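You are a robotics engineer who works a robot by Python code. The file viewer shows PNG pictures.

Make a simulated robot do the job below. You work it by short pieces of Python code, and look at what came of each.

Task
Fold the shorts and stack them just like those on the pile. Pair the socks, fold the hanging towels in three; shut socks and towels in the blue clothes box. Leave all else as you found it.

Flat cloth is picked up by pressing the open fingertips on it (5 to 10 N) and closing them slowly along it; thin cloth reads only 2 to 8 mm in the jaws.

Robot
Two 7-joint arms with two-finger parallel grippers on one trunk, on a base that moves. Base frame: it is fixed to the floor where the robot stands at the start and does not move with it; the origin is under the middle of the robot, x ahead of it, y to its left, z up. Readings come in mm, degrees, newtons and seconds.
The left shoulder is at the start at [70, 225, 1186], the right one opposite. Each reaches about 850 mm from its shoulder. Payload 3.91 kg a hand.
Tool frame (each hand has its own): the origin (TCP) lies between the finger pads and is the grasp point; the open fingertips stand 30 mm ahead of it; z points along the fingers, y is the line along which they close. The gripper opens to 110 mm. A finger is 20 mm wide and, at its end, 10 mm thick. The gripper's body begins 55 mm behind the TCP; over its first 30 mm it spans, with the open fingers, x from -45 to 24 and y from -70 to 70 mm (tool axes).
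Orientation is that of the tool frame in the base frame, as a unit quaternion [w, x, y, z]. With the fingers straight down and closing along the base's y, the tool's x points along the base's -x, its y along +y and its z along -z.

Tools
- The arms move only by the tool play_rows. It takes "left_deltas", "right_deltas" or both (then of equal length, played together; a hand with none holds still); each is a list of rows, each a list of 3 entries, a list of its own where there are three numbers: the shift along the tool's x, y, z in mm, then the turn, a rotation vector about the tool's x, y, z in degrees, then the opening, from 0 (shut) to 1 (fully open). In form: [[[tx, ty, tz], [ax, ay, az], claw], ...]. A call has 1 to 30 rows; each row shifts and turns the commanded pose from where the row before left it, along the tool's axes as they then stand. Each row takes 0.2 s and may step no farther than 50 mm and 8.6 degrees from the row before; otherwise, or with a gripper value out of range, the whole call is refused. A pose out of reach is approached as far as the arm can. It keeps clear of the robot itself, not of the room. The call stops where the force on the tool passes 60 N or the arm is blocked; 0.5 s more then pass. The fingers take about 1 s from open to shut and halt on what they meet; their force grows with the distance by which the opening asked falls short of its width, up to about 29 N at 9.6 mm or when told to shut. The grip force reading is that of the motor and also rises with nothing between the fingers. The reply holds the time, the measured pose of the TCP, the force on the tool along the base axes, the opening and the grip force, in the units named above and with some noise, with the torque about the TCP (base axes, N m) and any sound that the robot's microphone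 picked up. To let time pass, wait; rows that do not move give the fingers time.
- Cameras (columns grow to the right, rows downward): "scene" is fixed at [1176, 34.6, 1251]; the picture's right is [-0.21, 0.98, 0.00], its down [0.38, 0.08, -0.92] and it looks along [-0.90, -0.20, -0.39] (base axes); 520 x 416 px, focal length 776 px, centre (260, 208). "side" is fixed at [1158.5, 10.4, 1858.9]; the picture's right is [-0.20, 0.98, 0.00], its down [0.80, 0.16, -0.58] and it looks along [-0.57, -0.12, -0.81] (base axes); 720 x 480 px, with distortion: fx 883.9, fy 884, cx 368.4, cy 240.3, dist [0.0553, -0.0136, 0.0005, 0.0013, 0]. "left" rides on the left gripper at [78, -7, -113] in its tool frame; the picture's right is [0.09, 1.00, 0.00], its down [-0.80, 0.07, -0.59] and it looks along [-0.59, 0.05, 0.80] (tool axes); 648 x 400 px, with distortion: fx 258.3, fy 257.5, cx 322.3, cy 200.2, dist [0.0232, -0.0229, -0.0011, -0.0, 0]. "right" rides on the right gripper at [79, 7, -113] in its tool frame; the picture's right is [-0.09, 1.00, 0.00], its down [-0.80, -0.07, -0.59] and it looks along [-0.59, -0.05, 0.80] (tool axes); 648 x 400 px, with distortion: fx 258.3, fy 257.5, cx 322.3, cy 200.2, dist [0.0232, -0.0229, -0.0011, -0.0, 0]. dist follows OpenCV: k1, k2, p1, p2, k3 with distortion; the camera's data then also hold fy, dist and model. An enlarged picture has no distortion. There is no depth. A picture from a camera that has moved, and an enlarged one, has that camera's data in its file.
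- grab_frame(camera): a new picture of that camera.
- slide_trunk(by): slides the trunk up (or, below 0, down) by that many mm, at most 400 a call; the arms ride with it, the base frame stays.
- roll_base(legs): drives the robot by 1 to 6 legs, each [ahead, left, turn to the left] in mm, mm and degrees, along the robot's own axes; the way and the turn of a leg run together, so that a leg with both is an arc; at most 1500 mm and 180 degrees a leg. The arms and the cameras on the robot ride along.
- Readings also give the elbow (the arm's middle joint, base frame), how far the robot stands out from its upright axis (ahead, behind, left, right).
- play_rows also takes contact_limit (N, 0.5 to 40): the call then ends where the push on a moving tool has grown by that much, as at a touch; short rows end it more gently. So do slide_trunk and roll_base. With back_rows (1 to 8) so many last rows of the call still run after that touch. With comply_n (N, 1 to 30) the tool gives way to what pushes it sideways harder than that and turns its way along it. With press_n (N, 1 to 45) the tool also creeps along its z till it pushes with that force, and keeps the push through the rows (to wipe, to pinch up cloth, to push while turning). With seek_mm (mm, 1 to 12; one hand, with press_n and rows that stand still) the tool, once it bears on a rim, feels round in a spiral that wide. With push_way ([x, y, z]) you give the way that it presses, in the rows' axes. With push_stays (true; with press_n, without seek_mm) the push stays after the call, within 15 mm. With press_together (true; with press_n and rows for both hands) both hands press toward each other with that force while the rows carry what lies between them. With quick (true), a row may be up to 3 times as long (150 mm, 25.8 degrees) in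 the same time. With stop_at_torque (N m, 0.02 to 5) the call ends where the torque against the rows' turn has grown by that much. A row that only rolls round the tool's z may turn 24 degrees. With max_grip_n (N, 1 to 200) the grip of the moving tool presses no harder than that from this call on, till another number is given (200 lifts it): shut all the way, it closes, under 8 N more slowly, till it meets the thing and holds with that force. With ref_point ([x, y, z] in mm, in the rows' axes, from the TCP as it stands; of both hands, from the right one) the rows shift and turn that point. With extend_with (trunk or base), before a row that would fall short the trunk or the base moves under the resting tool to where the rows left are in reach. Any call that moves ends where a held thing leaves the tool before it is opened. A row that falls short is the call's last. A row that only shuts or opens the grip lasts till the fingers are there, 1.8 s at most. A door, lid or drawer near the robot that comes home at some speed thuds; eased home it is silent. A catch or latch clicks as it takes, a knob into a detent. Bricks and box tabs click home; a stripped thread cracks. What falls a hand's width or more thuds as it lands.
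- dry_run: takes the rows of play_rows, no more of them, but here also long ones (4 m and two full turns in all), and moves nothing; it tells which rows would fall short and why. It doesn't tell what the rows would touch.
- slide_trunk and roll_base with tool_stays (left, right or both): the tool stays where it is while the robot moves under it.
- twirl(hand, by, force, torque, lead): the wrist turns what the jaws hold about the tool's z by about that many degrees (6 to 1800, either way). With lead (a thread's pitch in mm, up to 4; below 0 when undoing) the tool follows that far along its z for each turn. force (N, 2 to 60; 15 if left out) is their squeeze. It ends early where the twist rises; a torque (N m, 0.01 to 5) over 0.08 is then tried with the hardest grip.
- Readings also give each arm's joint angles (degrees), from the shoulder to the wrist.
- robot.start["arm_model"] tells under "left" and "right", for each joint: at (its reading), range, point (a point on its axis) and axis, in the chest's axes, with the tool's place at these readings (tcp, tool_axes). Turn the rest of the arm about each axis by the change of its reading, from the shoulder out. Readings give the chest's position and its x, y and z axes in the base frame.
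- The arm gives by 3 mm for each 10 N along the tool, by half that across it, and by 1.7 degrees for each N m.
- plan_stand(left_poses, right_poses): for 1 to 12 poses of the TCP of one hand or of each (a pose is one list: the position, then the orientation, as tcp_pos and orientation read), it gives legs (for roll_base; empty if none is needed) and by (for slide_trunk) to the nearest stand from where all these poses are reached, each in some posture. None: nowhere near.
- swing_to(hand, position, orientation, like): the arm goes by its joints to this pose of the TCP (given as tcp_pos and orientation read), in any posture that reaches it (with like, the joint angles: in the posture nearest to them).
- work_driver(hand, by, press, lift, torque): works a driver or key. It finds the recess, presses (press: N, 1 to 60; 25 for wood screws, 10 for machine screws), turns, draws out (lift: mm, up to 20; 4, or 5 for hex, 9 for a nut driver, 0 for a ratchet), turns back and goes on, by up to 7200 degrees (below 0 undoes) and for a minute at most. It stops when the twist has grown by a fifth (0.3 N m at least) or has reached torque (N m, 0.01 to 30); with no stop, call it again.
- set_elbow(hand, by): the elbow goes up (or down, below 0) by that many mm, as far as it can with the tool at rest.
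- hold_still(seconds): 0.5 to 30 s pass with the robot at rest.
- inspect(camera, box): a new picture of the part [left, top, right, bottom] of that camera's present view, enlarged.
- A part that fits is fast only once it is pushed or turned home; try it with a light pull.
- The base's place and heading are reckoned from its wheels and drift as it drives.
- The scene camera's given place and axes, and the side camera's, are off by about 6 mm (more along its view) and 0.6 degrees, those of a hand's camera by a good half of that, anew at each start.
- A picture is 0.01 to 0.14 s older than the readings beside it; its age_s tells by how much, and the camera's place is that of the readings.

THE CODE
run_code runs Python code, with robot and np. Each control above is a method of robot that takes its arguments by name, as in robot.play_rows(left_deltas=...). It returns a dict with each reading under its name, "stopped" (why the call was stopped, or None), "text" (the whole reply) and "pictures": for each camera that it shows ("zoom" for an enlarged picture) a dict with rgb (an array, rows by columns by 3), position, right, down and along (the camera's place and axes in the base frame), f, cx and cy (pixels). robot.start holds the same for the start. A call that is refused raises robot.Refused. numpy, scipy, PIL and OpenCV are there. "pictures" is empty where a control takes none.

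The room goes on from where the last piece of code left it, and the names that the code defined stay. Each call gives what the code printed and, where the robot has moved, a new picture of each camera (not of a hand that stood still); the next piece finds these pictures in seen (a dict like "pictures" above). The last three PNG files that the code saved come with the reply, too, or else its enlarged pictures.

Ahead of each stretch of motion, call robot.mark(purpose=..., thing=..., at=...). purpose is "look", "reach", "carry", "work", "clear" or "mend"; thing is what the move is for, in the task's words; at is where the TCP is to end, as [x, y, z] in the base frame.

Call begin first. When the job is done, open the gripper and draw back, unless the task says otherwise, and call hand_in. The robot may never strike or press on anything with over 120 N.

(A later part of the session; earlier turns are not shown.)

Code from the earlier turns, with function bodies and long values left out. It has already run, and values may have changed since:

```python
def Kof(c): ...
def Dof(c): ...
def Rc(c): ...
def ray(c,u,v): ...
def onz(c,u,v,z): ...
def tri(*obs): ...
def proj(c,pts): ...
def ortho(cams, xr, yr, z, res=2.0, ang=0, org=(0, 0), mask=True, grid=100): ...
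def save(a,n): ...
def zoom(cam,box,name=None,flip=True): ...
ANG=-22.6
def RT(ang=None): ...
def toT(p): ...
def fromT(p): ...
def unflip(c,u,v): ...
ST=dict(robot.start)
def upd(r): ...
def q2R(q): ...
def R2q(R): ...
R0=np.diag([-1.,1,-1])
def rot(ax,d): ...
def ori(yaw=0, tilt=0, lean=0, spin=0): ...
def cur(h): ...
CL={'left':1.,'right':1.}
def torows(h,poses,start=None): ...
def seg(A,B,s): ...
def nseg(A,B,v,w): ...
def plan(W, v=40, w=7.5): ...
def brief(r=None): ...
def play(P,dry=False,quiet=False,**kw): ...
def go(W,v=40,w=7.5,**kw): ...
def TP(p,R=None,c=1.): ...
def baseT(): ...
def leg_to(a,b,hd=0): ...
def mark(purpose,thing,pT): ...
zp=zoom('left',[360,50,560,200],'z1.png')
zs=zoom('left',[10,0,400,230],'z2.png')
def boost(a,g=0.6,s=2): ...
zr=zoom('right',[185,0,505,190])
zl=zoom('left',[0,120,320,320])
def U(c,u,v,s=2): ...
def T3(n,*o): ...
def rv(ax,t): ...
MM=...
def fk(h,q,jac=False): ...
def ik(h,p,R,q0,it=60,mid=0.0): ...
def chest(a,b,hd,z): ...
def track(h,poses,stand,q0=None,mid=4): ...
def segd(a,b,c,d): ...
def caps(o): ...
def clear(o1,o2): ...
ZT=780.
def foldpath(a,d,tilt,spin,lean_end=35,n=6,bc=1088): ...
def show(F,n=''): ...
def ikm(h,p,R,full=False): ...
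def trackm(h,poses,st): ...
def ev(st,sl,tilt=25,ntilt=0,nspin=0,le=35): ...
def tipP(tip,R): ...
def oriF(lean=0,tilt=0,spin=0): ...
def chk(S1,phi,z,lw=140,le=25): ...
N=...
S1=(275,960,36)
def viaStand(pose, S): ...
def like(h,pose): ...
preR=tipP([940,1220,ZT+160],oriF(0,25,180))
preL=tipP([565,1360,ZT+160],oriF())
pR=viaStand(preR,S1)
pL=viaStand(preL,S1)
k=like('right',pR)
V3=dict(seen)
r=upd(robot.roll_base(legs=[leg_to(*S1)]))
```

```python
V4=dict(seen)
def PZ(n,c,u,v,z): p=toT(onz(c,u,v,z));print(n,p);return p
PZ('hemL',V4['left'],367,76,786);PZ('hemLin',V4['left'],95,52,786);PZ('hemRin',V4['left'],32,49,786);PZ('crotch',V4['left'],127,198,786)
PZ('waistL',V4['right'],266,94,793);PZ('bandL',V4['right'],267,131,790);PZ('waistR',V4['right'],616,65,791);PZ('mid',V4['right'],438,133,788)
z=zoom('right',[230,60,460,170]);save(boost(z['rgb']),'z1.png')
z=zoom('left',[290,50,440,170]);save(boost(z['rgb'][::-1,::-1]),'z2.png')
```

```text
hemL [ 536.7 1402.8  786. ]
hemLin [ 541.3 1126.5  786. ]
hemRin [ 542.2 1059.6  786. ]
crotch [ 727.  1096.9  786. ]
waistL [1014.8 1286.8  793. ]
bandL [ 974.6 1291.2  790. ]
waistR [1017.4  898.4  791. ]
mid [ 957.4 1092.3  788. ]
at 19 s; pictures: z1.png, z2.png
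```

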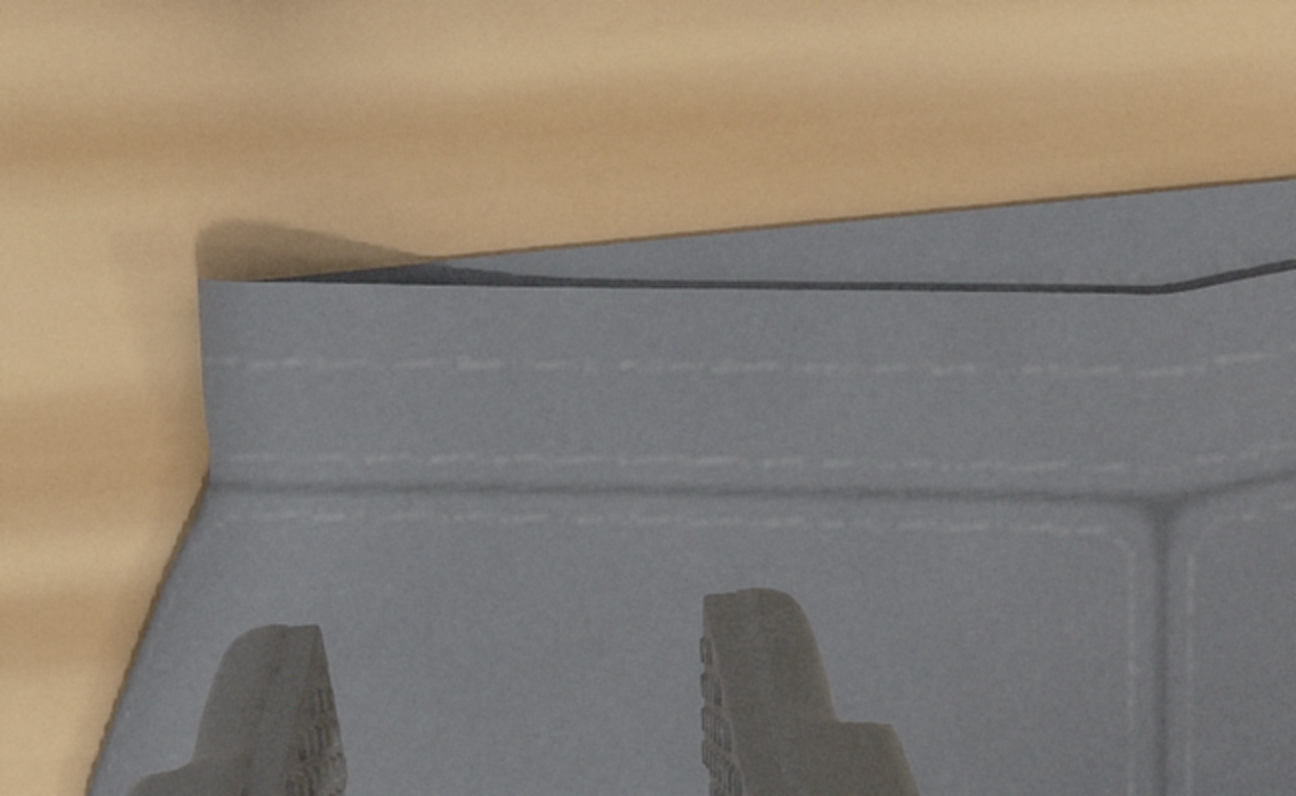

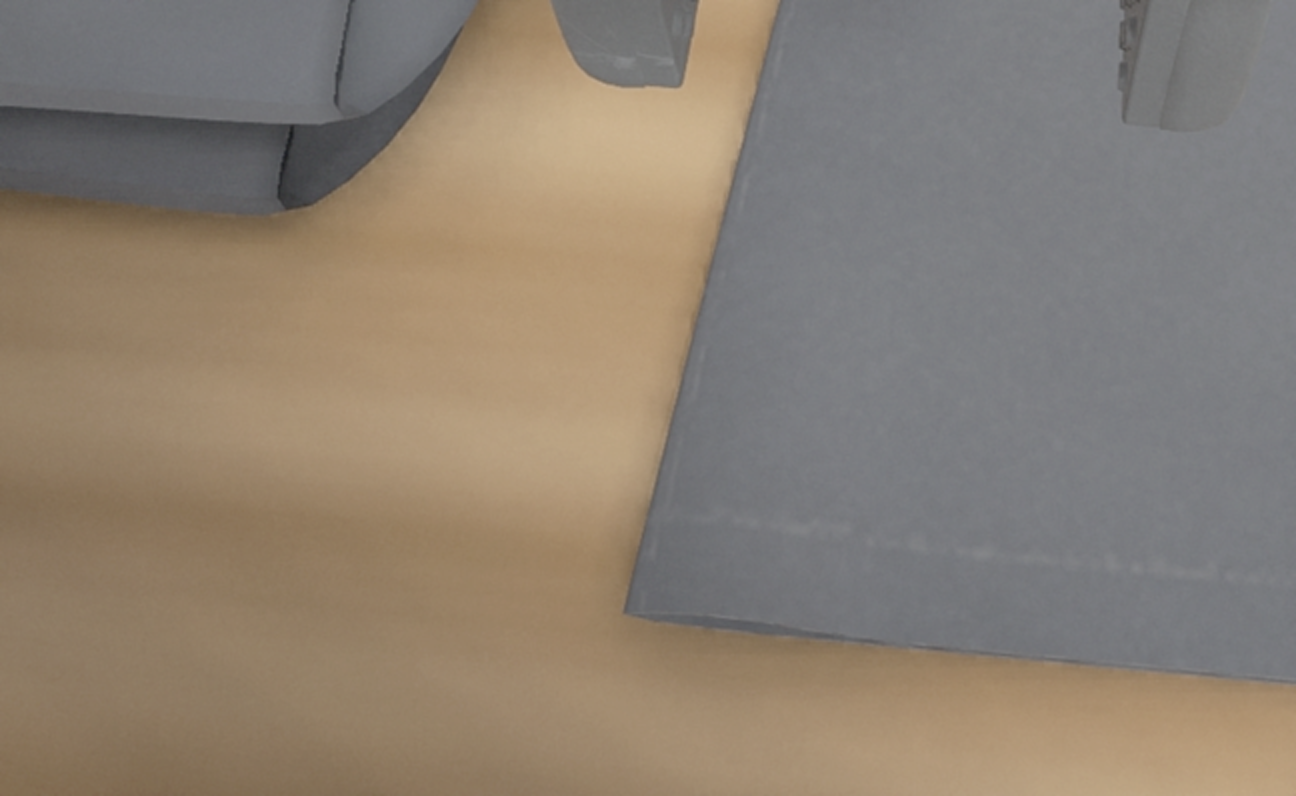

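```python
gR=tipP([993,1271,804],oriF(0,25,180));gL=tipP([560,1384,798],oriF())
mark('reach','shorts (left waist and hem corners)',gL[0])
W={'left':[TP(gL[0]+[0,0,45],gL[1],.36),TP(*gL,.36)],'right':[TP(gR[0]+[-15,0,45],gR[1],.36),TP(*gR,.36)]}
r=go(W,v=[35,18])
def tips(h):
    p,R=cur(h);o=ST[h+'_opening']/2;return [toT(p+R@[0,s*o,30]) for s in(-1,1)]
print(tips('left'),tips('right'))
```

```text
t=21.5 stopped=None base=[631.8, 777.1, 13.9] chestz=1186.4 out=[780.0, 260.0, 460.0, 290.0]
 left: T[ 559.  1383.8  859.1] z[   1.    0. -100.] x[-100.   -0.   -1.] F[ 1.   0.7 -0.6] open 39.1 grip 0.1 J[108.5, 34.2, -126.7, 102.4, -61.2, 9.0, 119.4] elb[ 308.8 1454.4 1257. ]
 right: T[ 968.1 1273.2  868.5] z[ 42.   0. -91.] x[91.  0. 42.] F[-0.7  1.5 -0.7] open 39.7 grip 0.0 J[84.6, -12.5, -145.5, 10.3, -59.4, 26.9, -11.8] elb[ 655.2 1051.5 1143. ]
  > right hand out of reach, approached as far as the arm can: row 5 (row 5: joint 3 at its end (1 is at the shoulder); short by 8.0 mm and 0.0 degrees)
  > left joints allow a turn about the tool's z of: [300.0, -60.0]
  > right joints allow a turn about the tool's z of: [180.0, -160.0]
[array([ 559.3, 1364.3,  829.1]), array([ 559.2, 1403.4,  829.1])] [array([ 980.7, 1293.1,  841.3]), array([ 980.7, 1253.4,  841.2])]
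at 22 s; pictures: scene, right, left, side
```

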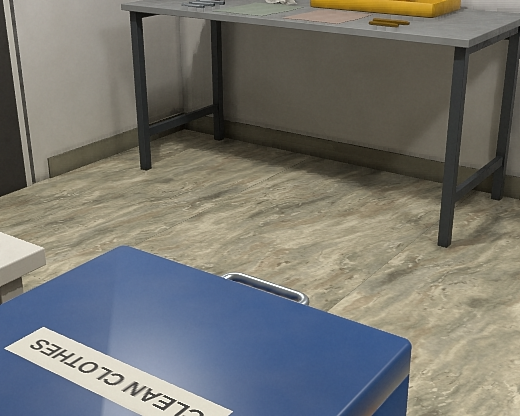

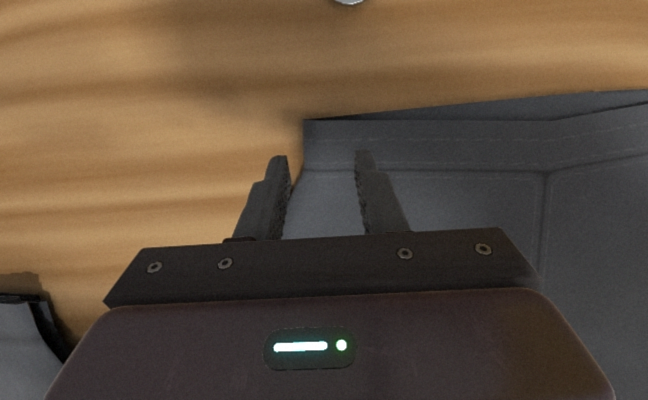

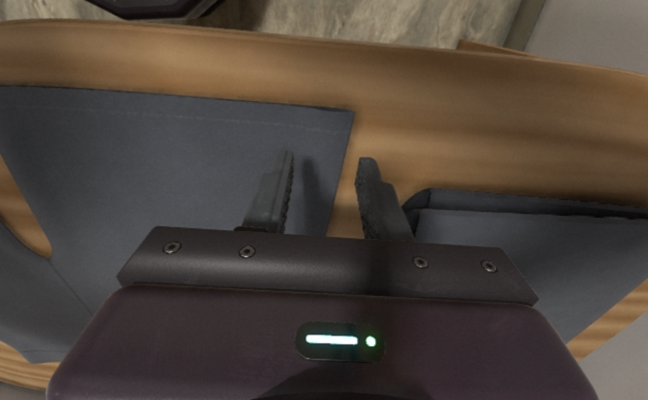

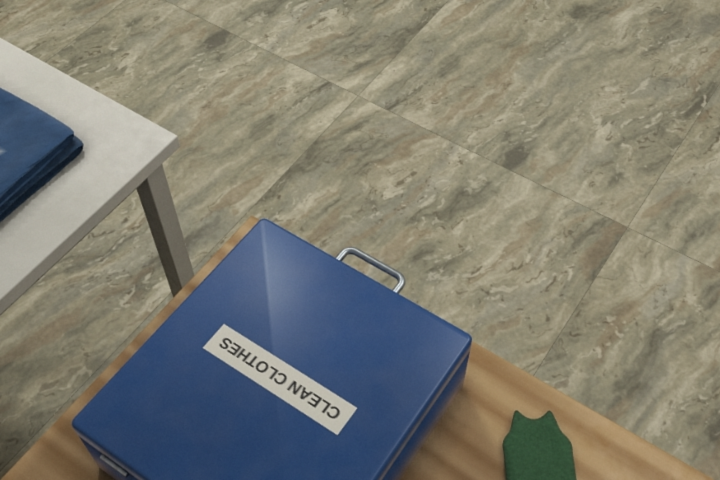

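```python
def reachd(h,pose,S):
    c,Rr=chest(*S);sh=c+Rr@MM[h]['pt'][1];return round(np.linalg.norm(pose[0]-pose[1][:,2]*190-sh))
print('now',reachd('right',(toT(cur('right')[0]),RT().T@cur('right')[1]),(284.5,960,36.5,1186)))
for S in[(284,960,36.5,1100),(290,1010,36.5,1186),(300,1010,38,1186),(300,1010,38,1155),(305,1000,40,1155),(310,1000,42,1186)]:
    print(S,reachd('right',tipP([993,1271,786],oriF(0,25,180)),S),end=' ')
    chk(S[:3],10,S[3],lw=150,le=20)
```

```text
now 630
(284, 960, 36.5, 1100) 631 [ 284.  960.   36. 1100.] 10 [ 343.  540.   46. 1100.] 188 [(0, 6, 0, 4, 203), (0, 16, 0, 8, 181)]
(290, 1010, 36.5, 1186) 614 [ 290. 1010.   36. 1186.] 10 [ 340.  590.   46. 1186.] 188 [(0, 20, 0, 5, 220), (0, 23, 0, 6, 189)]
(300, 1010, 38, 1186) 602 [ 300 1010   38 1186] 10 [ 350.  592.   48. 1186.] 188 [(0, 20, 0, 5, 228), (0, 22, 0, 5, 190)]
(300, 1010, 38, 1155) 592 [ 300 1010   38 1155] 10 [ 350.  592.   48. 1155.] 188 [(0, 17, 0, 4, 228), (0, 20, 0, 6, 175)]
(305, 1000, 40, 1155) 588 [ 305 1000   40 1155] 10 [ 357.  583.   50. 1155.] 188 [(0, 17, 0, 5, 232), (0, 22, 0, 6, 179)]
(310, 1000, 42, 1186) 587 [ 310 1000   42 1186] 10 [ 362.  584.   52. 1186.] 188 [(0, 19, 0, 5, 236), (0, 24, 0, 4, 192)]
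at 22 s; pictures: none, as the robot has not moved
```

```python
mark('reach','shorts (left waist corner)',gR[0])
r=upd(robot.roll_base(legs=[leg_to(297,1010,38)],tool_stays='both'));brief(r);print(baseT())
c1=robot.grab_frame(camera='right')['pictures']['right'];c2=robot.grab_frame(camera='left')['pictures']['left']
save(np.hstack([ortho([c1],(920,1060),(1180,1340),791,.25,ang=ANG,grid=20),ortho([c2],(500,640),(1300,1460),785,.25,ang=ANG,grid=20)]),'o.png')
```

```text
t=22.9 stopped=None base=[629.4, 783.9, 14.2] chestz=1187.0 out=[770.0, 260.0, 460.0, 290.0]
 left: T[ 559.1 1383.3  859.5] z[   1.    0. -100.] x[-100.   -1.   -1.] F[ 0.2  1.3 -0.2] open 39.1 grip 0.1 J[108.2, 33.8, -126.1, 103.5, -61.4, 8.4, 120.8] elb[ 311.5 1460.9 1257. ]
 right: T[ 967.  1274.1  867.6] z[ 42.   0. -91.] x[91.  1. 42.] F[ 1.   0.9 -0.5] open 39.7 grip 0.0 J[81.4, -14.0, -128.2, 0.0, -65.6, 14.1, -27.6] elb[ 646.4 1067.4 1132. ]
  > cut short: leg 1
(array([279.8, 965.6]), 36.8)
at 23 s; pictures: scene, side, o.png
```

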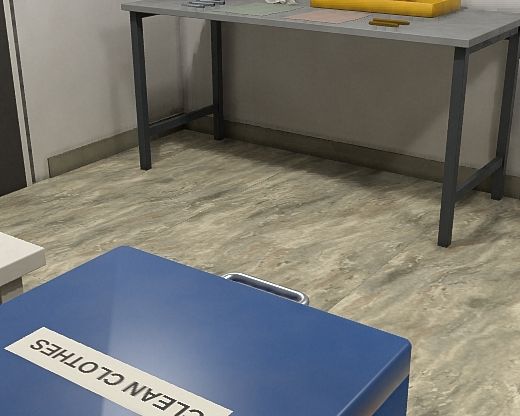

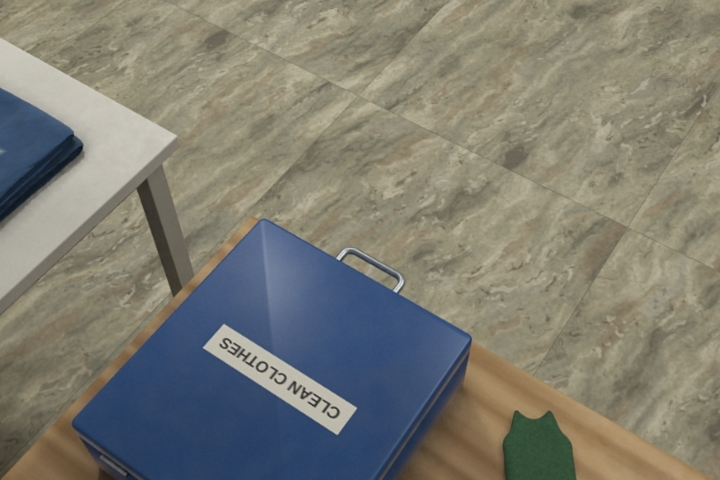

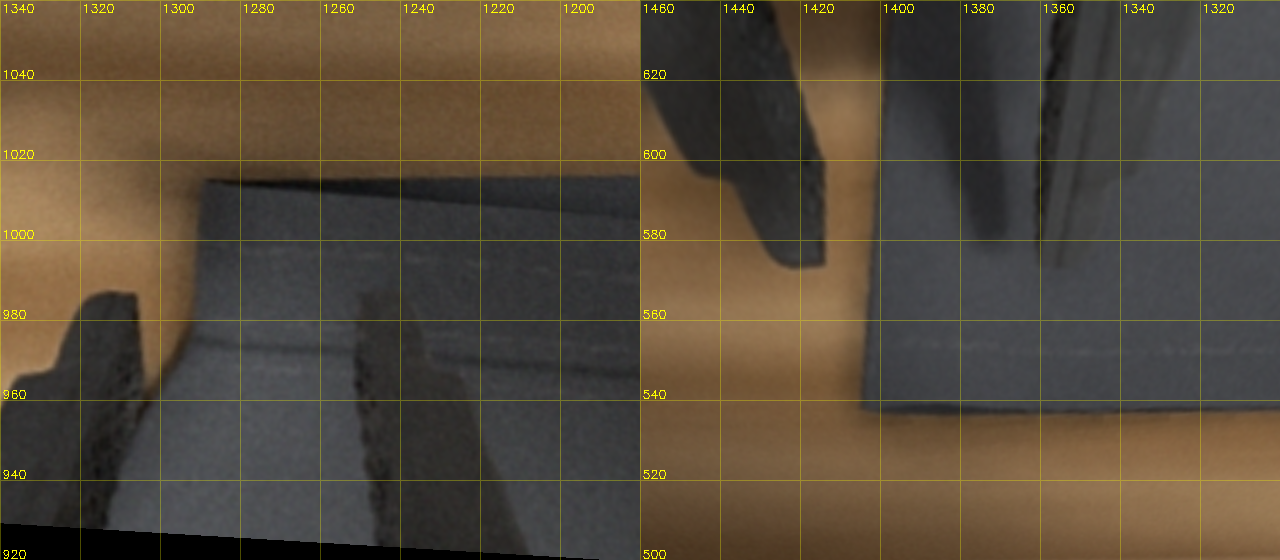

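```python
r=upd(robot.roll_base(legs=[leg_to(297,1012,38)]));brief(r);print(baseT())
gR=tipP([995,1275,802],oriF(0,25,180));gL=tipP([560,1386,796],oriF())
W={'left':[TP(gL[0]+[0,0,25],gL[1],.36),TP(*gL,.36),TP(gL[0]-[0,0,16],gL[1],.36)],'right':[TP(gR[0]+[-5,0,25],gR[1],.36),TP(*gR,.36),TP(gR[0]+[8,0,-18],gR[1],.36)]}
go(W,v=[25,14,14],dry=True)
```

```text
t=24.4 stopped=None base=[669.1, 820.2, 15.3] chestz=1187.0 out=[770.0, 260.0, 460.0, 290.0]
 left: T[ 567.8 1436.   859.3] z[   0.    0. -100.] x[-100.   -3.   -0.] F[ 0.5 -0.2 -0.6] open 39.1 grip 0.0 J[108.3, 33.8, -126.2, 103.5, -61.4, 8.4, 120.8] elb[ 317.9 1508.  1257. ]
 right: T[ 978.3 1335.2  867.8] z[ 42.   1. -91.] x[91.  3. 42.] F[-0.9 -0.4 -1.1] open 39.7 grip 0.1 J[82.1, -13.3, -128.6, 1.8, -65.5, 14.2, -26.5] elb[ 664.5 1120.4 1135. ]
(array([ 302.5, 1014.3]), 37.900000000000006)
7 rows: every row is in reach
at 24 s; pictures: scene, right, left, side
```

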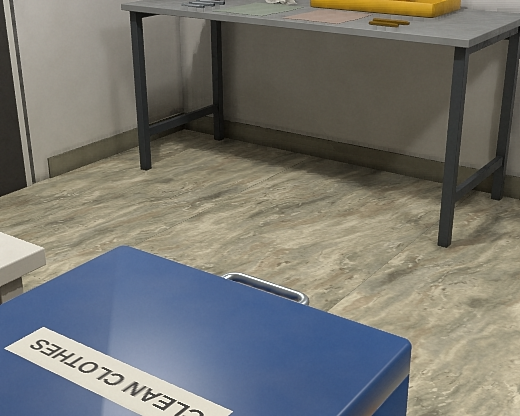

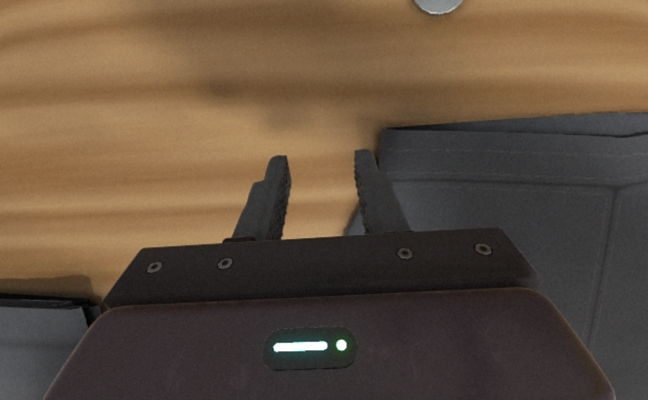

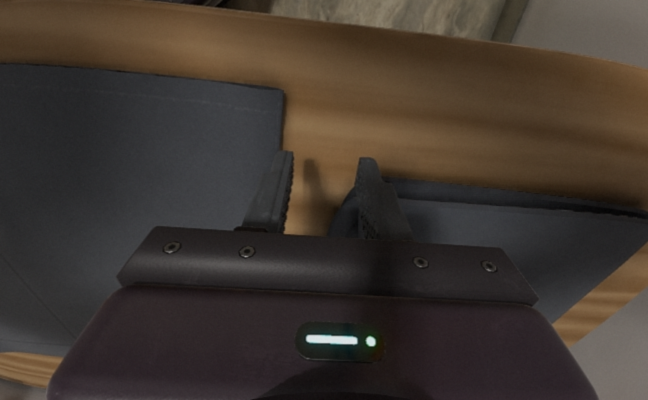

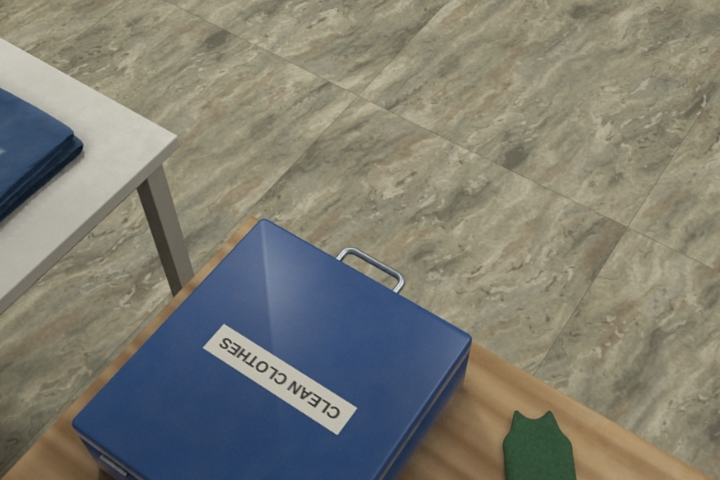

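```python
h0=PZ('hemL',seen['left'],285,89,785);w0=PZ('waistL',seen['right'],381,127,791);w1=PZ('band',seen['right'],378,178,789)
gR=tipP([w0[0]-19,w1[1]+3-20,802],oriF(0,25,180));gL=tipP([h0[0]+22,h0[1]+2-19.5,796],oriF());print(gR[0],gL[0])
mark('reach','shorts (left waist and hem corners)',gL[0])
W={'left':[TP(gL[0]+[0,0,22],gL[1],.36),TP(*gL,.36)],'right':[TP(gR[0]+[-5,0,22],gR[1],.36),TP(*gR,.36)]}
r=go(W,v=[22,12]);print(tips('left'),tips('right'))
```

```text
hemL [ 536.9 1406.1  785. ]
waistL [1015.2 1290.3  791. ]
band [ 974.6 1292.5  789. ]
[ 983.6 1275.5  829.2] [ 558.9 1388.6  826. ]
t=27.0 stopped=None base=[669.0, 820.2, 15.3] chestz=1186.6 out=[730.0, 260.0, 440.0, 360.0]
 left: T[ 559.7 1388.5  826. ] z[   0.    0. -100.] x[-100.   -0.   -0.] F[ 0.1 -1.1  0.6] open 39.1 grip 0.1 J[103.1, 30.6, -125.2, 107.2, -59.5, 2.4, 125.9] elb[ 337.8 1504.3 1236. ]
 right: T[ 982.2 1271.9  829.7] z[ 42.   0. -91.] x[91.  0. 42.] F[-0.  -0.8 -0.1] open 39.7 grip 0.0 J[84.3, 14.4, -105.2, 43.8, -65.0, -15.4, -21.6] elb[ 758.  1015.3 1152. ]
  > left joints allow a turn about the tool's z of: [300.0, -50.0]
  > right joints allow a turn about the tool's z of: [360.0, -170.0]
[array([ 559.8, 1369. ,  796. ]), array([ 559.8, 1408.1,  796. ])] [array([ 994.8, 1291.9,  802.5]), array([ 994.9, 1252.2,  802.4])]
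at 27 s; pictures: scene, right, left, side
```

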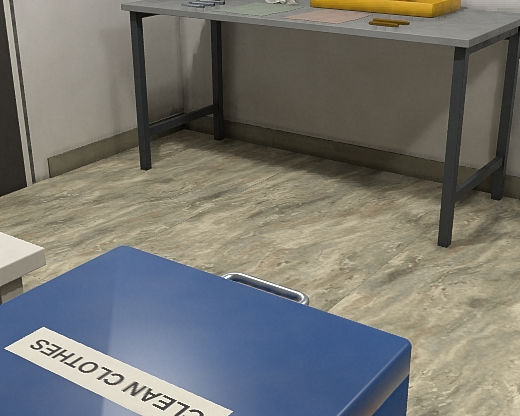

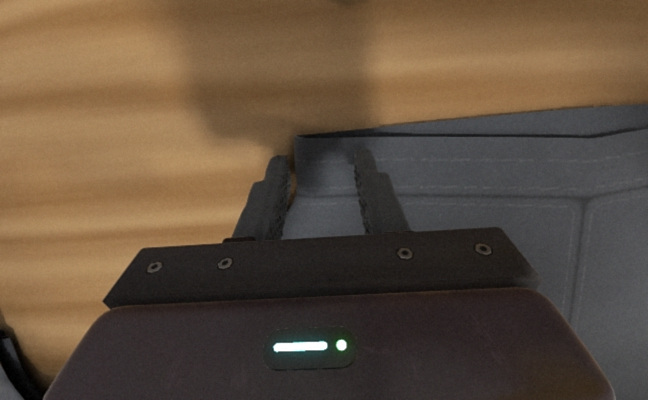

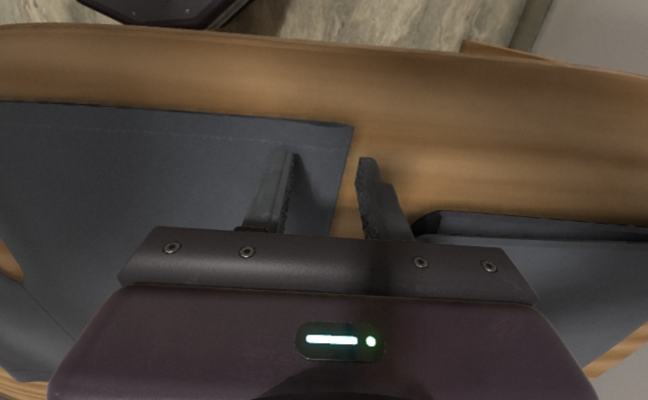

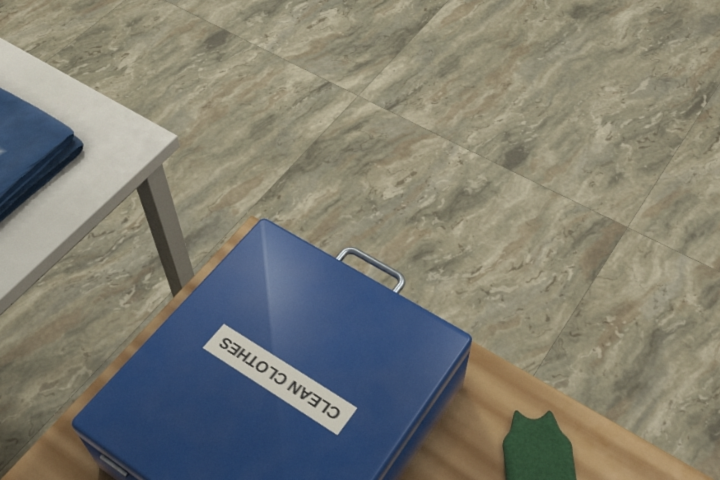

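```python
def pinch(H,nstill=8,ncl=8,press=7,**kw):
    # H: {hand:(pre-shift T, shift T while closing)}
    P={}
    for h,(d0,d1) in H.items():
        p,R=cur(h);c=CL[h];d0=fromT(d0);d1=fromT(d1)
        P[h]=[(p+d0,R,c)]*nstill+[(p+d0+d1*(j+1)/ncl,R,c*(1-(j+1)/ncl)) for j in range(ncl)]+[(p+d0+d1,R,0)]*2
    return play(P,press_n=press,**kw)
mark('work','shorts (pinch the left edge)',[560,1372,812])
r=pinch({'left':([0,0,0],[0,-16,0]),'right':([-3,2,0],[0,-16,0])});print(tips('left'),tips('right'))
```

```text
t=30.9 stopped=None base=[669.0, 820.2, 15.3] chestz=1186.6 out=[730.0, 260.0, 430.0, 360.0]
 left: T[ 560.  1373.9  812.4] z[   0.    0. -100.] x[-100.    0.   -0.] F[1.3 1.2 7.6] open 2.6 grip 29.2 J[100.5, 28.6, -124.7, 106.6, -59.1, 0.4, 127.4] elb[ 348.8 1501.3 1225. ]
 right: T[ 986.4 1260.8  814.1] z[ 43.   1. -90.] x[90.  0. 43.] F[-1.5  4.5  5.9] open 7.5 grip 7.1 J[82.7, 16.0, -105.7, 44.5, -62.6, -16.0, -22.3] elb[ 760.6 1006.6 1144. ]
  > left joints allow a turn about the tool's z of: [310.0, -50.0]
  > right joints allow a turn about the tool's z of: [360.0, -170.0]
[array([ 560.1, 1372.7,  782.4]), array([ 560.1, 1375.3,  782.4])] [array([ 999.2, 1264.7,  787. ]), array([ 999.2, 1257.2,  787. ])]
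at 31 s; pictures: scene, right, left, side
```

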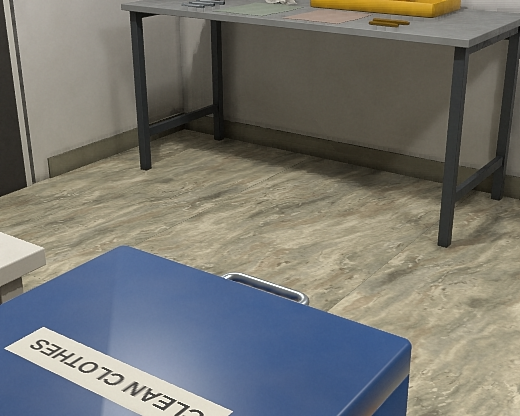

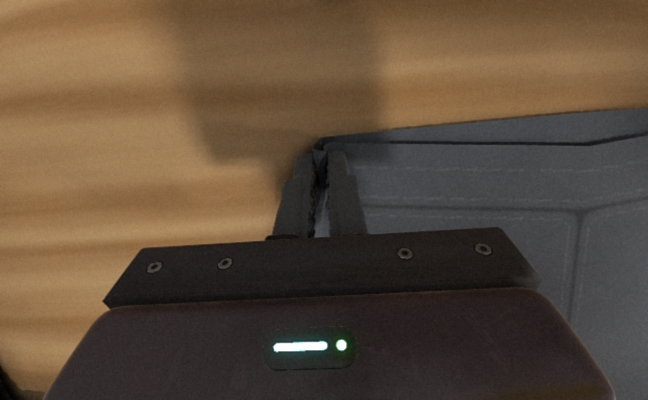

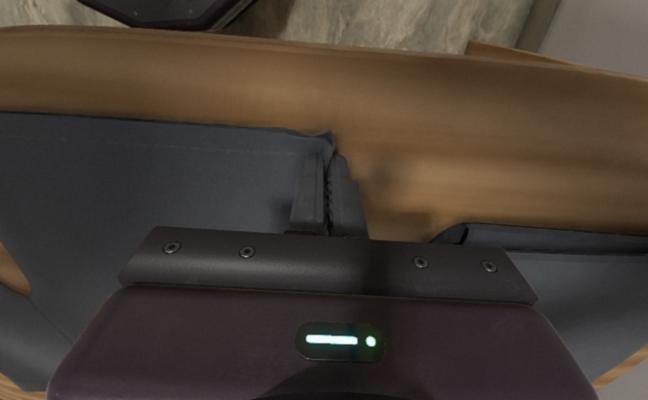

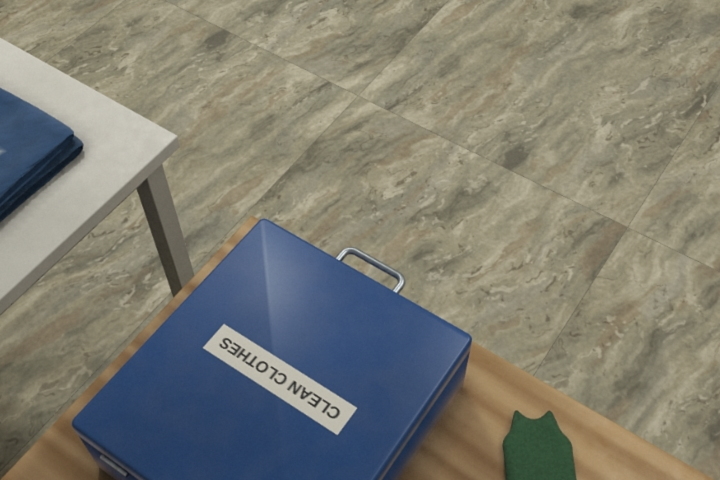

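```python
ZT=782.;BC=1096.
save(np.hstack([boost(zoom('right',[260,110,390,230])['rgb'],s=1),boost(zoom('left',[260,100,390,230])['rgb'],s=1)]),'z1.png')
phi=12;lw=135;t=np.tan(np.radians(phi/2));ac=999+lw/t;lh=(ac-560)*t;C=np.array([ac,BC,0]);Q=rot('z',phi)
(a,b),hd=baseT();S2=C+Q@(np.array([a,b,0])-C);S2=(S2[0],S2[1],hd+phi);print(S2,lh)
R1=tipP([999,BC+lw,ZT+82],oriF(5,25,180-phi/2));L1=tipP([560,BC+lh,ZT+198],oriF(5,0,-phi/2))
for le in(25,35,45):
    F=trackm('right',[(C+Q@(R1[0]-C),Q@R1[1]),tipP([999,936,ZT+12],oriF(le,25,180))],(*S2,1186));N=trackm('left',[(C+Q@(L1[0]-C),Q@L1[1]),tipP([560,820,ZT+12],oriF(le))],(*S2,1186));show(F);show(N)
pl,Rl=cur('left');pr,Rr_=cur('right')
W={'left':[(pl+fromT([0,-6,45]),Rl,0),TP(*tipP([560,BC+240,ZT+130],oriF(3,0,-4)),0),TP(*L1,0)],'right':[(pr+fromT([0,-3,22]),Rr_,0),TP(*tipP([999,BC+148,ZT+56],oriF(3,25,176)),0),TP(*R1,0)]}
go(W,v=[15,25,25],dry=True)
```

```text
(np.float64(362.70262912057774), np.float64(604.2204392822179), 49.900000000000006) 181.14075928163194
 err [0. 0.] marg [25. 30.]
     [ 100.5   26.4 -122.2   67.8  -59.2   -5.    -1.5] [  88.6   42.9 -116.7   81.7  -37.9  -22.1    1. ]
 err [ 0. 31.] marg [13.  9.]
     [ 127.5   18.6 -109.   120.8  -71.1   25.1  145.9] [ 104.3  -14.2 -120.7  116.7  -70.    -8.1  169.6]
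 err [0. 0.] marg [25. 30.]
     [ 100.5   26.4 -122.2   67.8  -59.2   -5.    -1.5] [  85.7   49.4 -117.4   86.8  -23.3  -24.4   -2.7]
 err [ 0. 59.] marg [13.  7.]
     [ 127.5   18.6 -109.   120.8  -71.1   25.1  145.9] [ 104.1  -15.8 -122.1  114.5  -70.9   -8.3  164.8]
 err [0. 0.] marg [25. 29.]
     [ 100.5   26.4 -122.2   67.8  -59.2   -5.    -1.5] [  81.6   53.8 -118.5   89.1   -7.   -24.3   -7.1]
 err [ 0. 82.] marg [13.  4.]
     [ 127.5   18.6 -109.   120.8  -71.1   25.1  145.9] [ 104.5  -19.2 -123.5  113.4  -72.7   -8.7  166.4]
12 rows: every row is in reach
at 31 s; pictures: scene, side, z1.png
```

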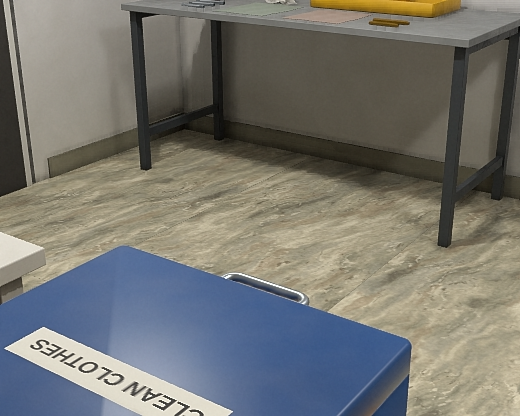

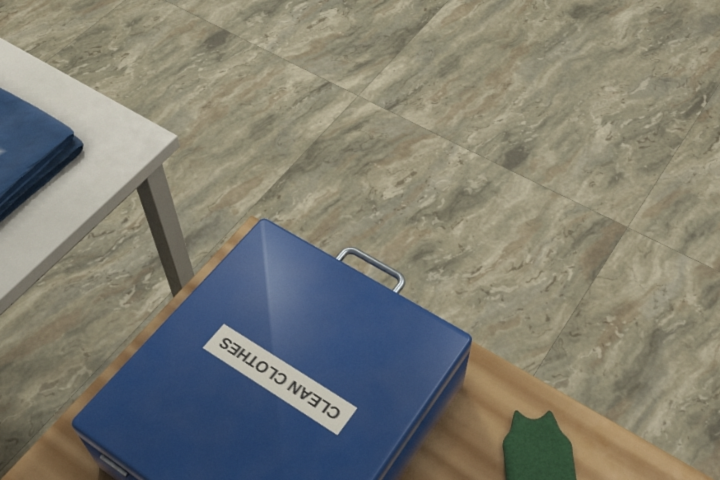

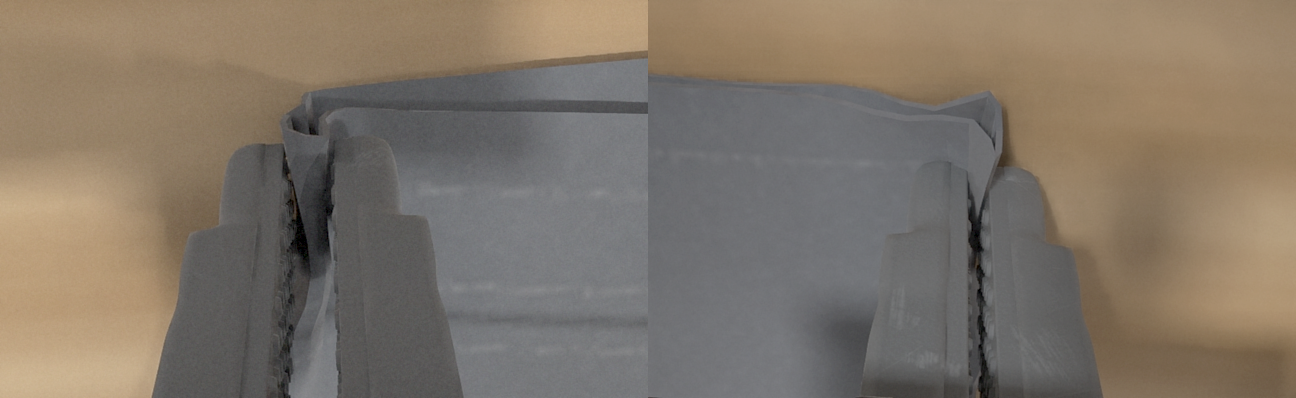

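```python
mark('work','shorts (fold left half over)',L1[0])
r=go(W,v=[15,25,25])
for S in[(*S2,1186),(345,570,48,1186),(330,580,46,1186)]:
  for le,sp in((25,0),(25,-15),(25,-30),(35,-20)):
    N=trackm('left',[(C+Q@(L1[0]-C),Q@L1[1]),tipP([560,820,ZT+12],oriF(le,0,sp))],S);print(np.round(S),le,sp,round(N[1]['e']),N[1]['q'])
```

```text
t=34.5 stopped=None base=[669.0, 820.2, 15.3] chestz=1186.6 out=[710.0, 260.0, 370.0, 440.0]
 left: T[ 558.9 1271.9 1007.7] z[  -1.    8. -100.] x[-99.  10.   1.] F[ 1.7  0.5 -1.8] open 2.6 grip 29.1 J[128.0, 18.5, -109.0, 121.6, -70.5, 25.3, 147.1] elb[ 352.5 1437.9 1361. ]
 right: T[ 987.6 1225.2  887.7] z[ 41.   8. -91.] x[ 91. -15.  40.] F[-0.6  1.  -1.6] open 6.7 grip 5.1 J[89.2, 31.3, -99.3, 65.3, -68.4, -18.6, -12.1] elb[ 788.2  932.5 1180. ]
  > left joints allow a turn about the tool's z of: [340.0, -20.0]
  > right joints allow a turn about the tool's z of: [360.0, -180.0]
[ 363.  604.   50. 1186.] 25 0 31 [ 104.3  -14.2 -120.7  116.7  -70.    -8.1  169.6]
[ 363.  604.   50. 1186.] 25 -15 33 [ 104.2  -13.3 -121.   115.8  -68.9   -7.4  150.6]
[ 363.  604.   50. 1186.] 25 -30 39 [ 103.9  -11.1 -121.   116.8  -68.    -8.4  134.2]
[ 363.  604.   50. 1186.] 35 -20 52 [ 104.4  -17.8 -122.   114.6  -72.2   -7.9  149. ]
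[ 345  570   48 1186] 25 0 0 [ 103.   -17.8 -123.   108.8  -75.4   -5.3  166.1]
[ 345  570   48 1186] 25 -15 0 [ 104.5  -18.8 -123.8  109.1  -73.7   -4.2  151.7]
[ 345  570   48 1186] 25 -30 0 [ 106.   -19.7 -124.6  109.3  -72.    -3.2  137.3]
[ 345  570   48 1186] 35 -20 50 [ 103.3  -11.5 -123.7  113.5  -72.2  -10.9  143.6]
[ 330  580   46 1186] 25 0 0 [ 102.8  -18.7 -122.8  106.6  -75.7   -3.7  166.7]
[ 330  580   46 1186] 25 -15 0 [ 104.3  -19.6 -123.6  106.9  -73.9   -2.6  152.3]
[ 330  580   46 1186] 25 -30 0 [ 105.8  -20.6 -124.4  107.2  -72.1   -1.5  137.9]
[ 330  580   46 1186] 35 -20 50 [ 103.3  -12.6 -123.4  111.5  -72.5   -9.1  144.7]
at 35 s; pictures: scene, right, left, side
```

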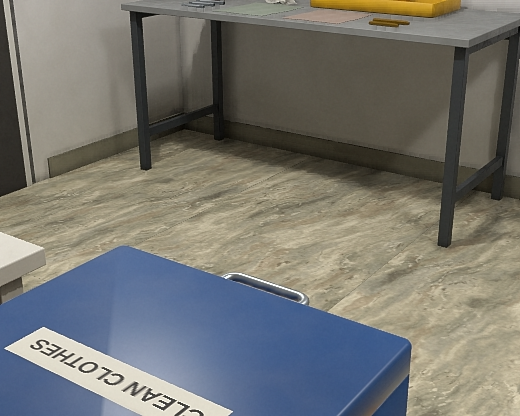

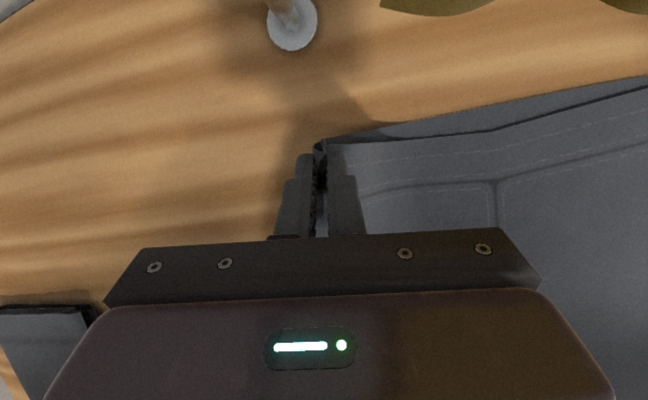

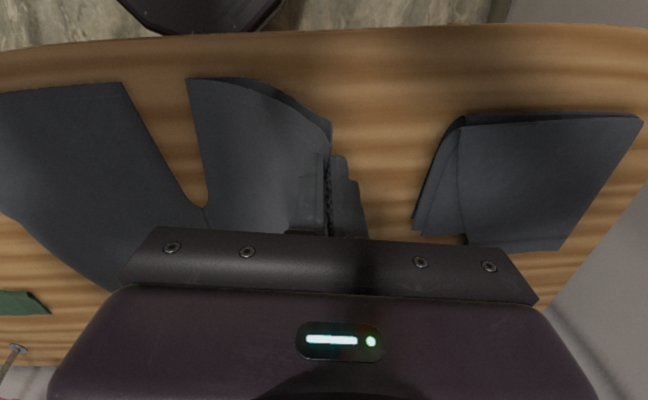

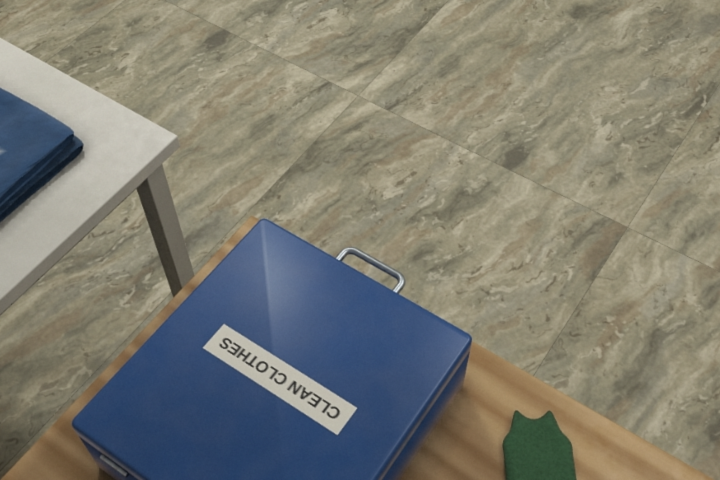

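```python
def poseT(h): p,R=cur(h);return toT(p),RT().T@R
def tipT(h): p,R=poseT(h);return p+R[:,2]*30
def ride(p,S):
    (a,b),hd=baseT();return np.array([S[0],S[1],0])+rot('z',S[2]-hd)@(p-np.array([a,b,0]))
S2=(360,596,50)
print(tipT('left'),tipT('right'),ride(tipT('left'),S2),ride(tipT('right'),S2))
mark('work','shorts (fold left half over)',ride(poseT('left')[0],S2))
r=upd(robot.roll_base(legs=[leg_to(*S2)]));brief(r);print(baseT(),tipT('left'),tipT('right'))
```

```text
[ 558.8 1274.3  977.8] [1000.  1227.6  860.5] [556.1 904.  977.8] [997.4 950.7 860.5]
t=37.6 stopped=None base=[556.4, 403.3, 27.8] chestz=1186.6 out=[710.0, 260.0, 370.0, 440.0]
 left: T[ 556.4  899.4 1007.1] z[  -2.    8. -100.] x[-99. -12.   1.] F[ 1.8  0.  -1. ] open 2.6 grip 28.7 J[128.0, 18.6, -109.1, 121.5, -70.5, 25.4, 146.9] elb[ 318.3 1015.3 1361. ]
 right: T[984.4 945.4 887.3] z[ 39.  16. -91.] x[91.  6. 40.] F[-0.5 -0.9 -1.5] open 6.7 grip 5.2 J[89.2, 31.2, -99.3, 65.3, -68.5, -18.6, -12.1] elb[ 852.8  616.  1180. ]
(array([358.7, 586.2]), 50.400000000000006) [555.7 901.7 977.2] [996.1 950.3 860.1]
at 38 s; pictures: scene, right, left, side
```

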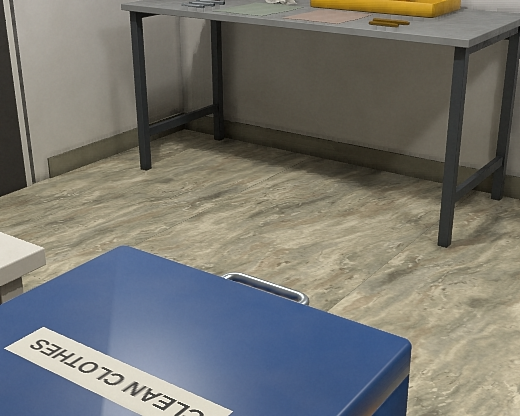

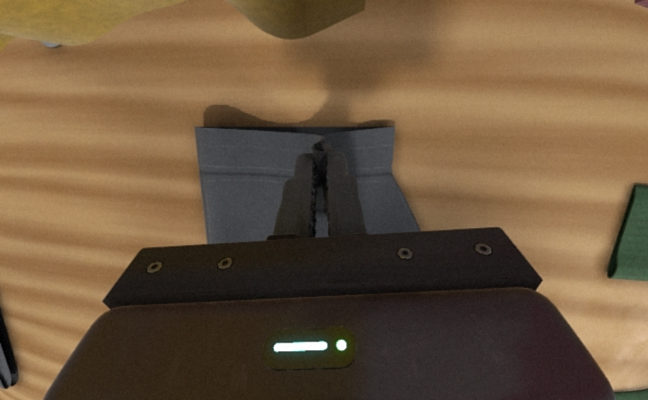

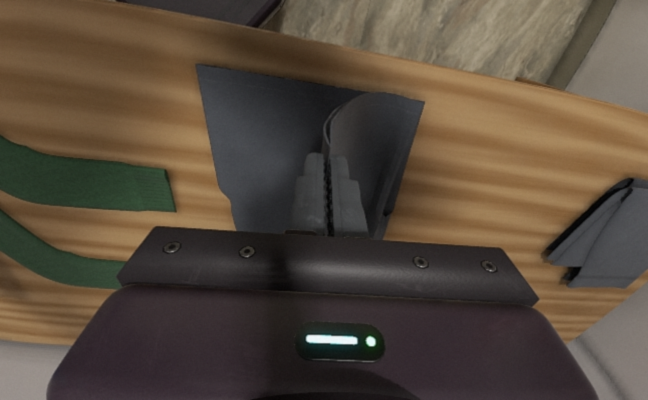

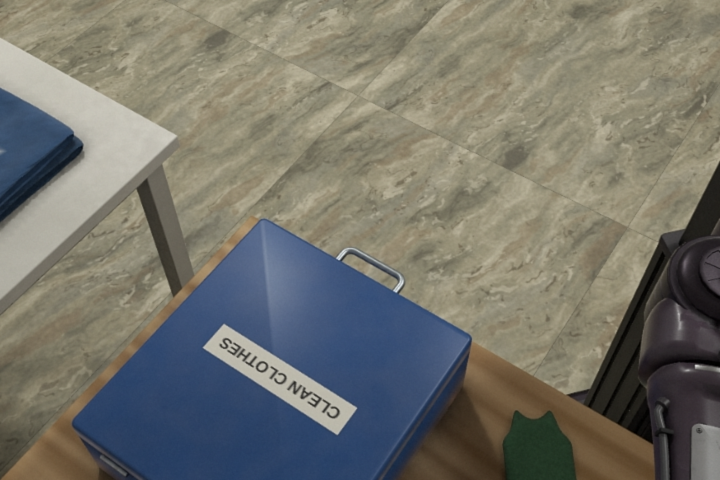

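```python
V5=dict(seen)
hR=PZ('hemR',V5['left'],196,64,786);PZ('hem in',V5['left'],425,101,786);wR=PZ('waistR',V5['right'],395,127,792);PZ('bandR',V5['right'],392,173,790);PZ('fold',V5['right'],195,127,805)
PZ('cuff near',V5['left'],165,170,786);PZ('cuff near2',V5['left'],176,212,786)
save(boost(zoom('left',[180,40,450,240])['rgb'][::-1,::-1]),'z1.png');save(boost(zoom('right',[180,90,450,240])['rgb']),'z2.png')
```

```text
hemR [552.5 769.6 786. ]
hem in [ 543. 1048.  786.]
waistR [1023.9  899.9  792. ]
bandR [985.3 898.5 790. ]
fold [1018.8 1073.6  805. ]
cuff near [697.1 718.6 786. ]
cuff near2 [772.  724.4 786. ]
at 38 s; pictures: z1.png, z2.png
```

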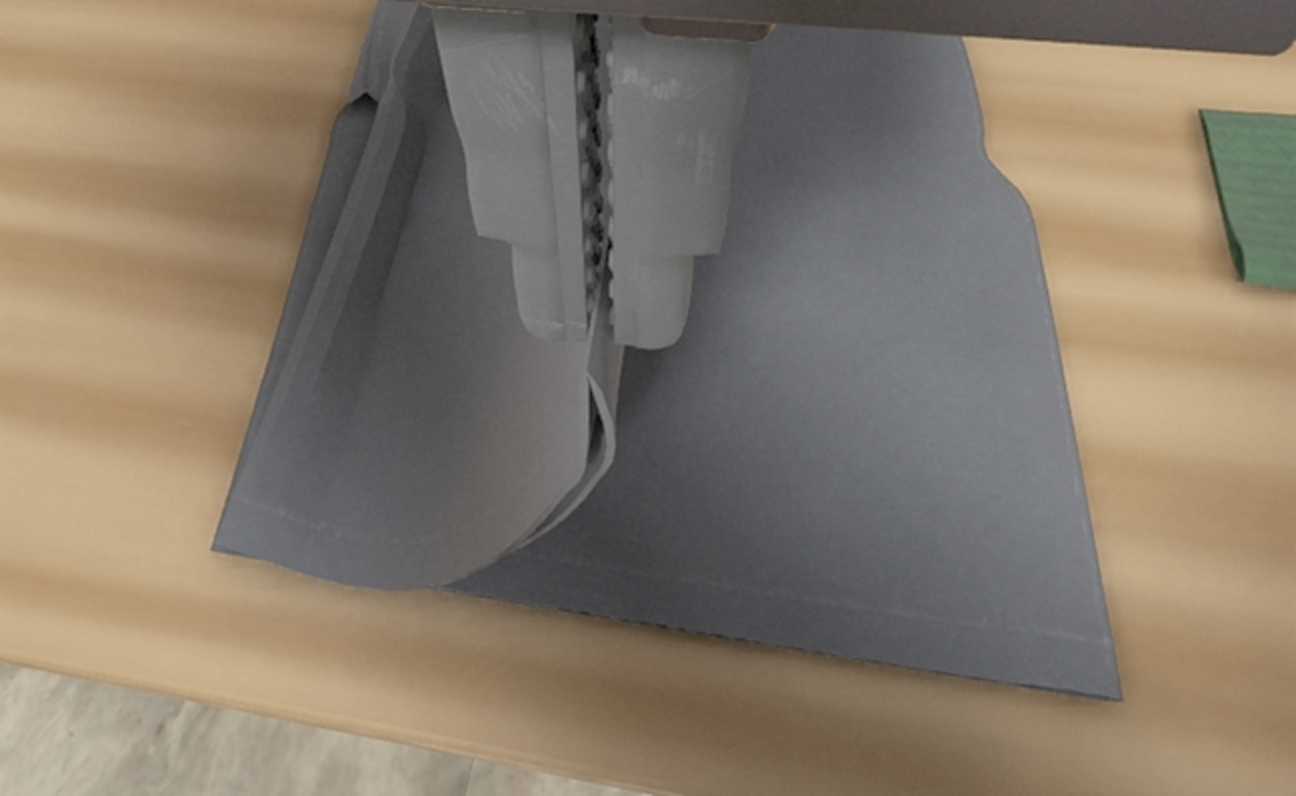

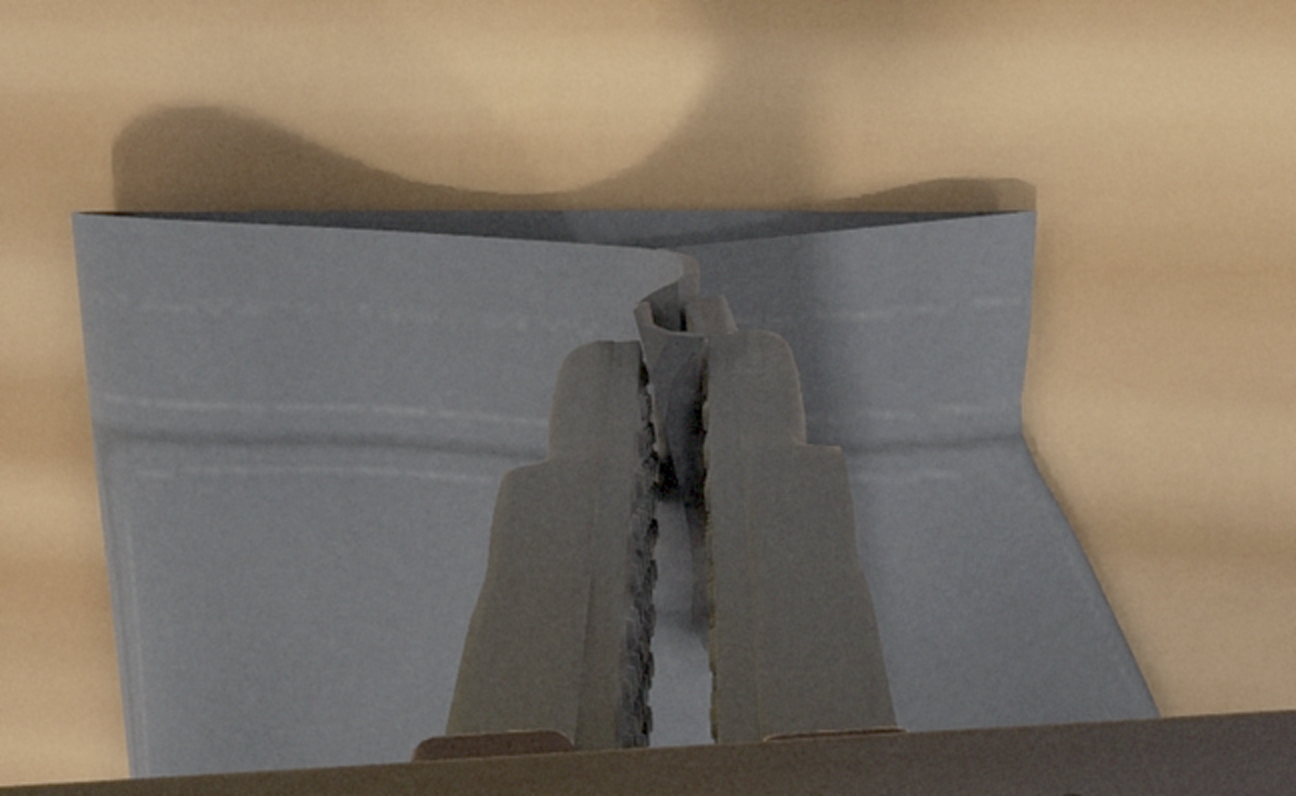

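```python
eL=tipP([574,804,ZT+13],oriF(15,0,-3));eR=tipP([1006,934,ZT+20],oriF(25,25,180))
W={'left':[TP(*tipP([565,850,ZT+130],oriF(8,0,2)),0),TP(*tipP([572,816,ZT+55],oriF(12,0,-2)),0),TP(*eL,0)],
   'right':[TP(*tipP([1000,943,ZT+58],oriF(12,25,184)),0),TP(*tipP([1004,937,ZT+36],oriF(20,25,181)),0),TP(*eR,0)]}
go(W,v=[22,20,12],dry=True)
```

```text
13 rows: every row is in reach
at 38 s; pictures: scene, side
```

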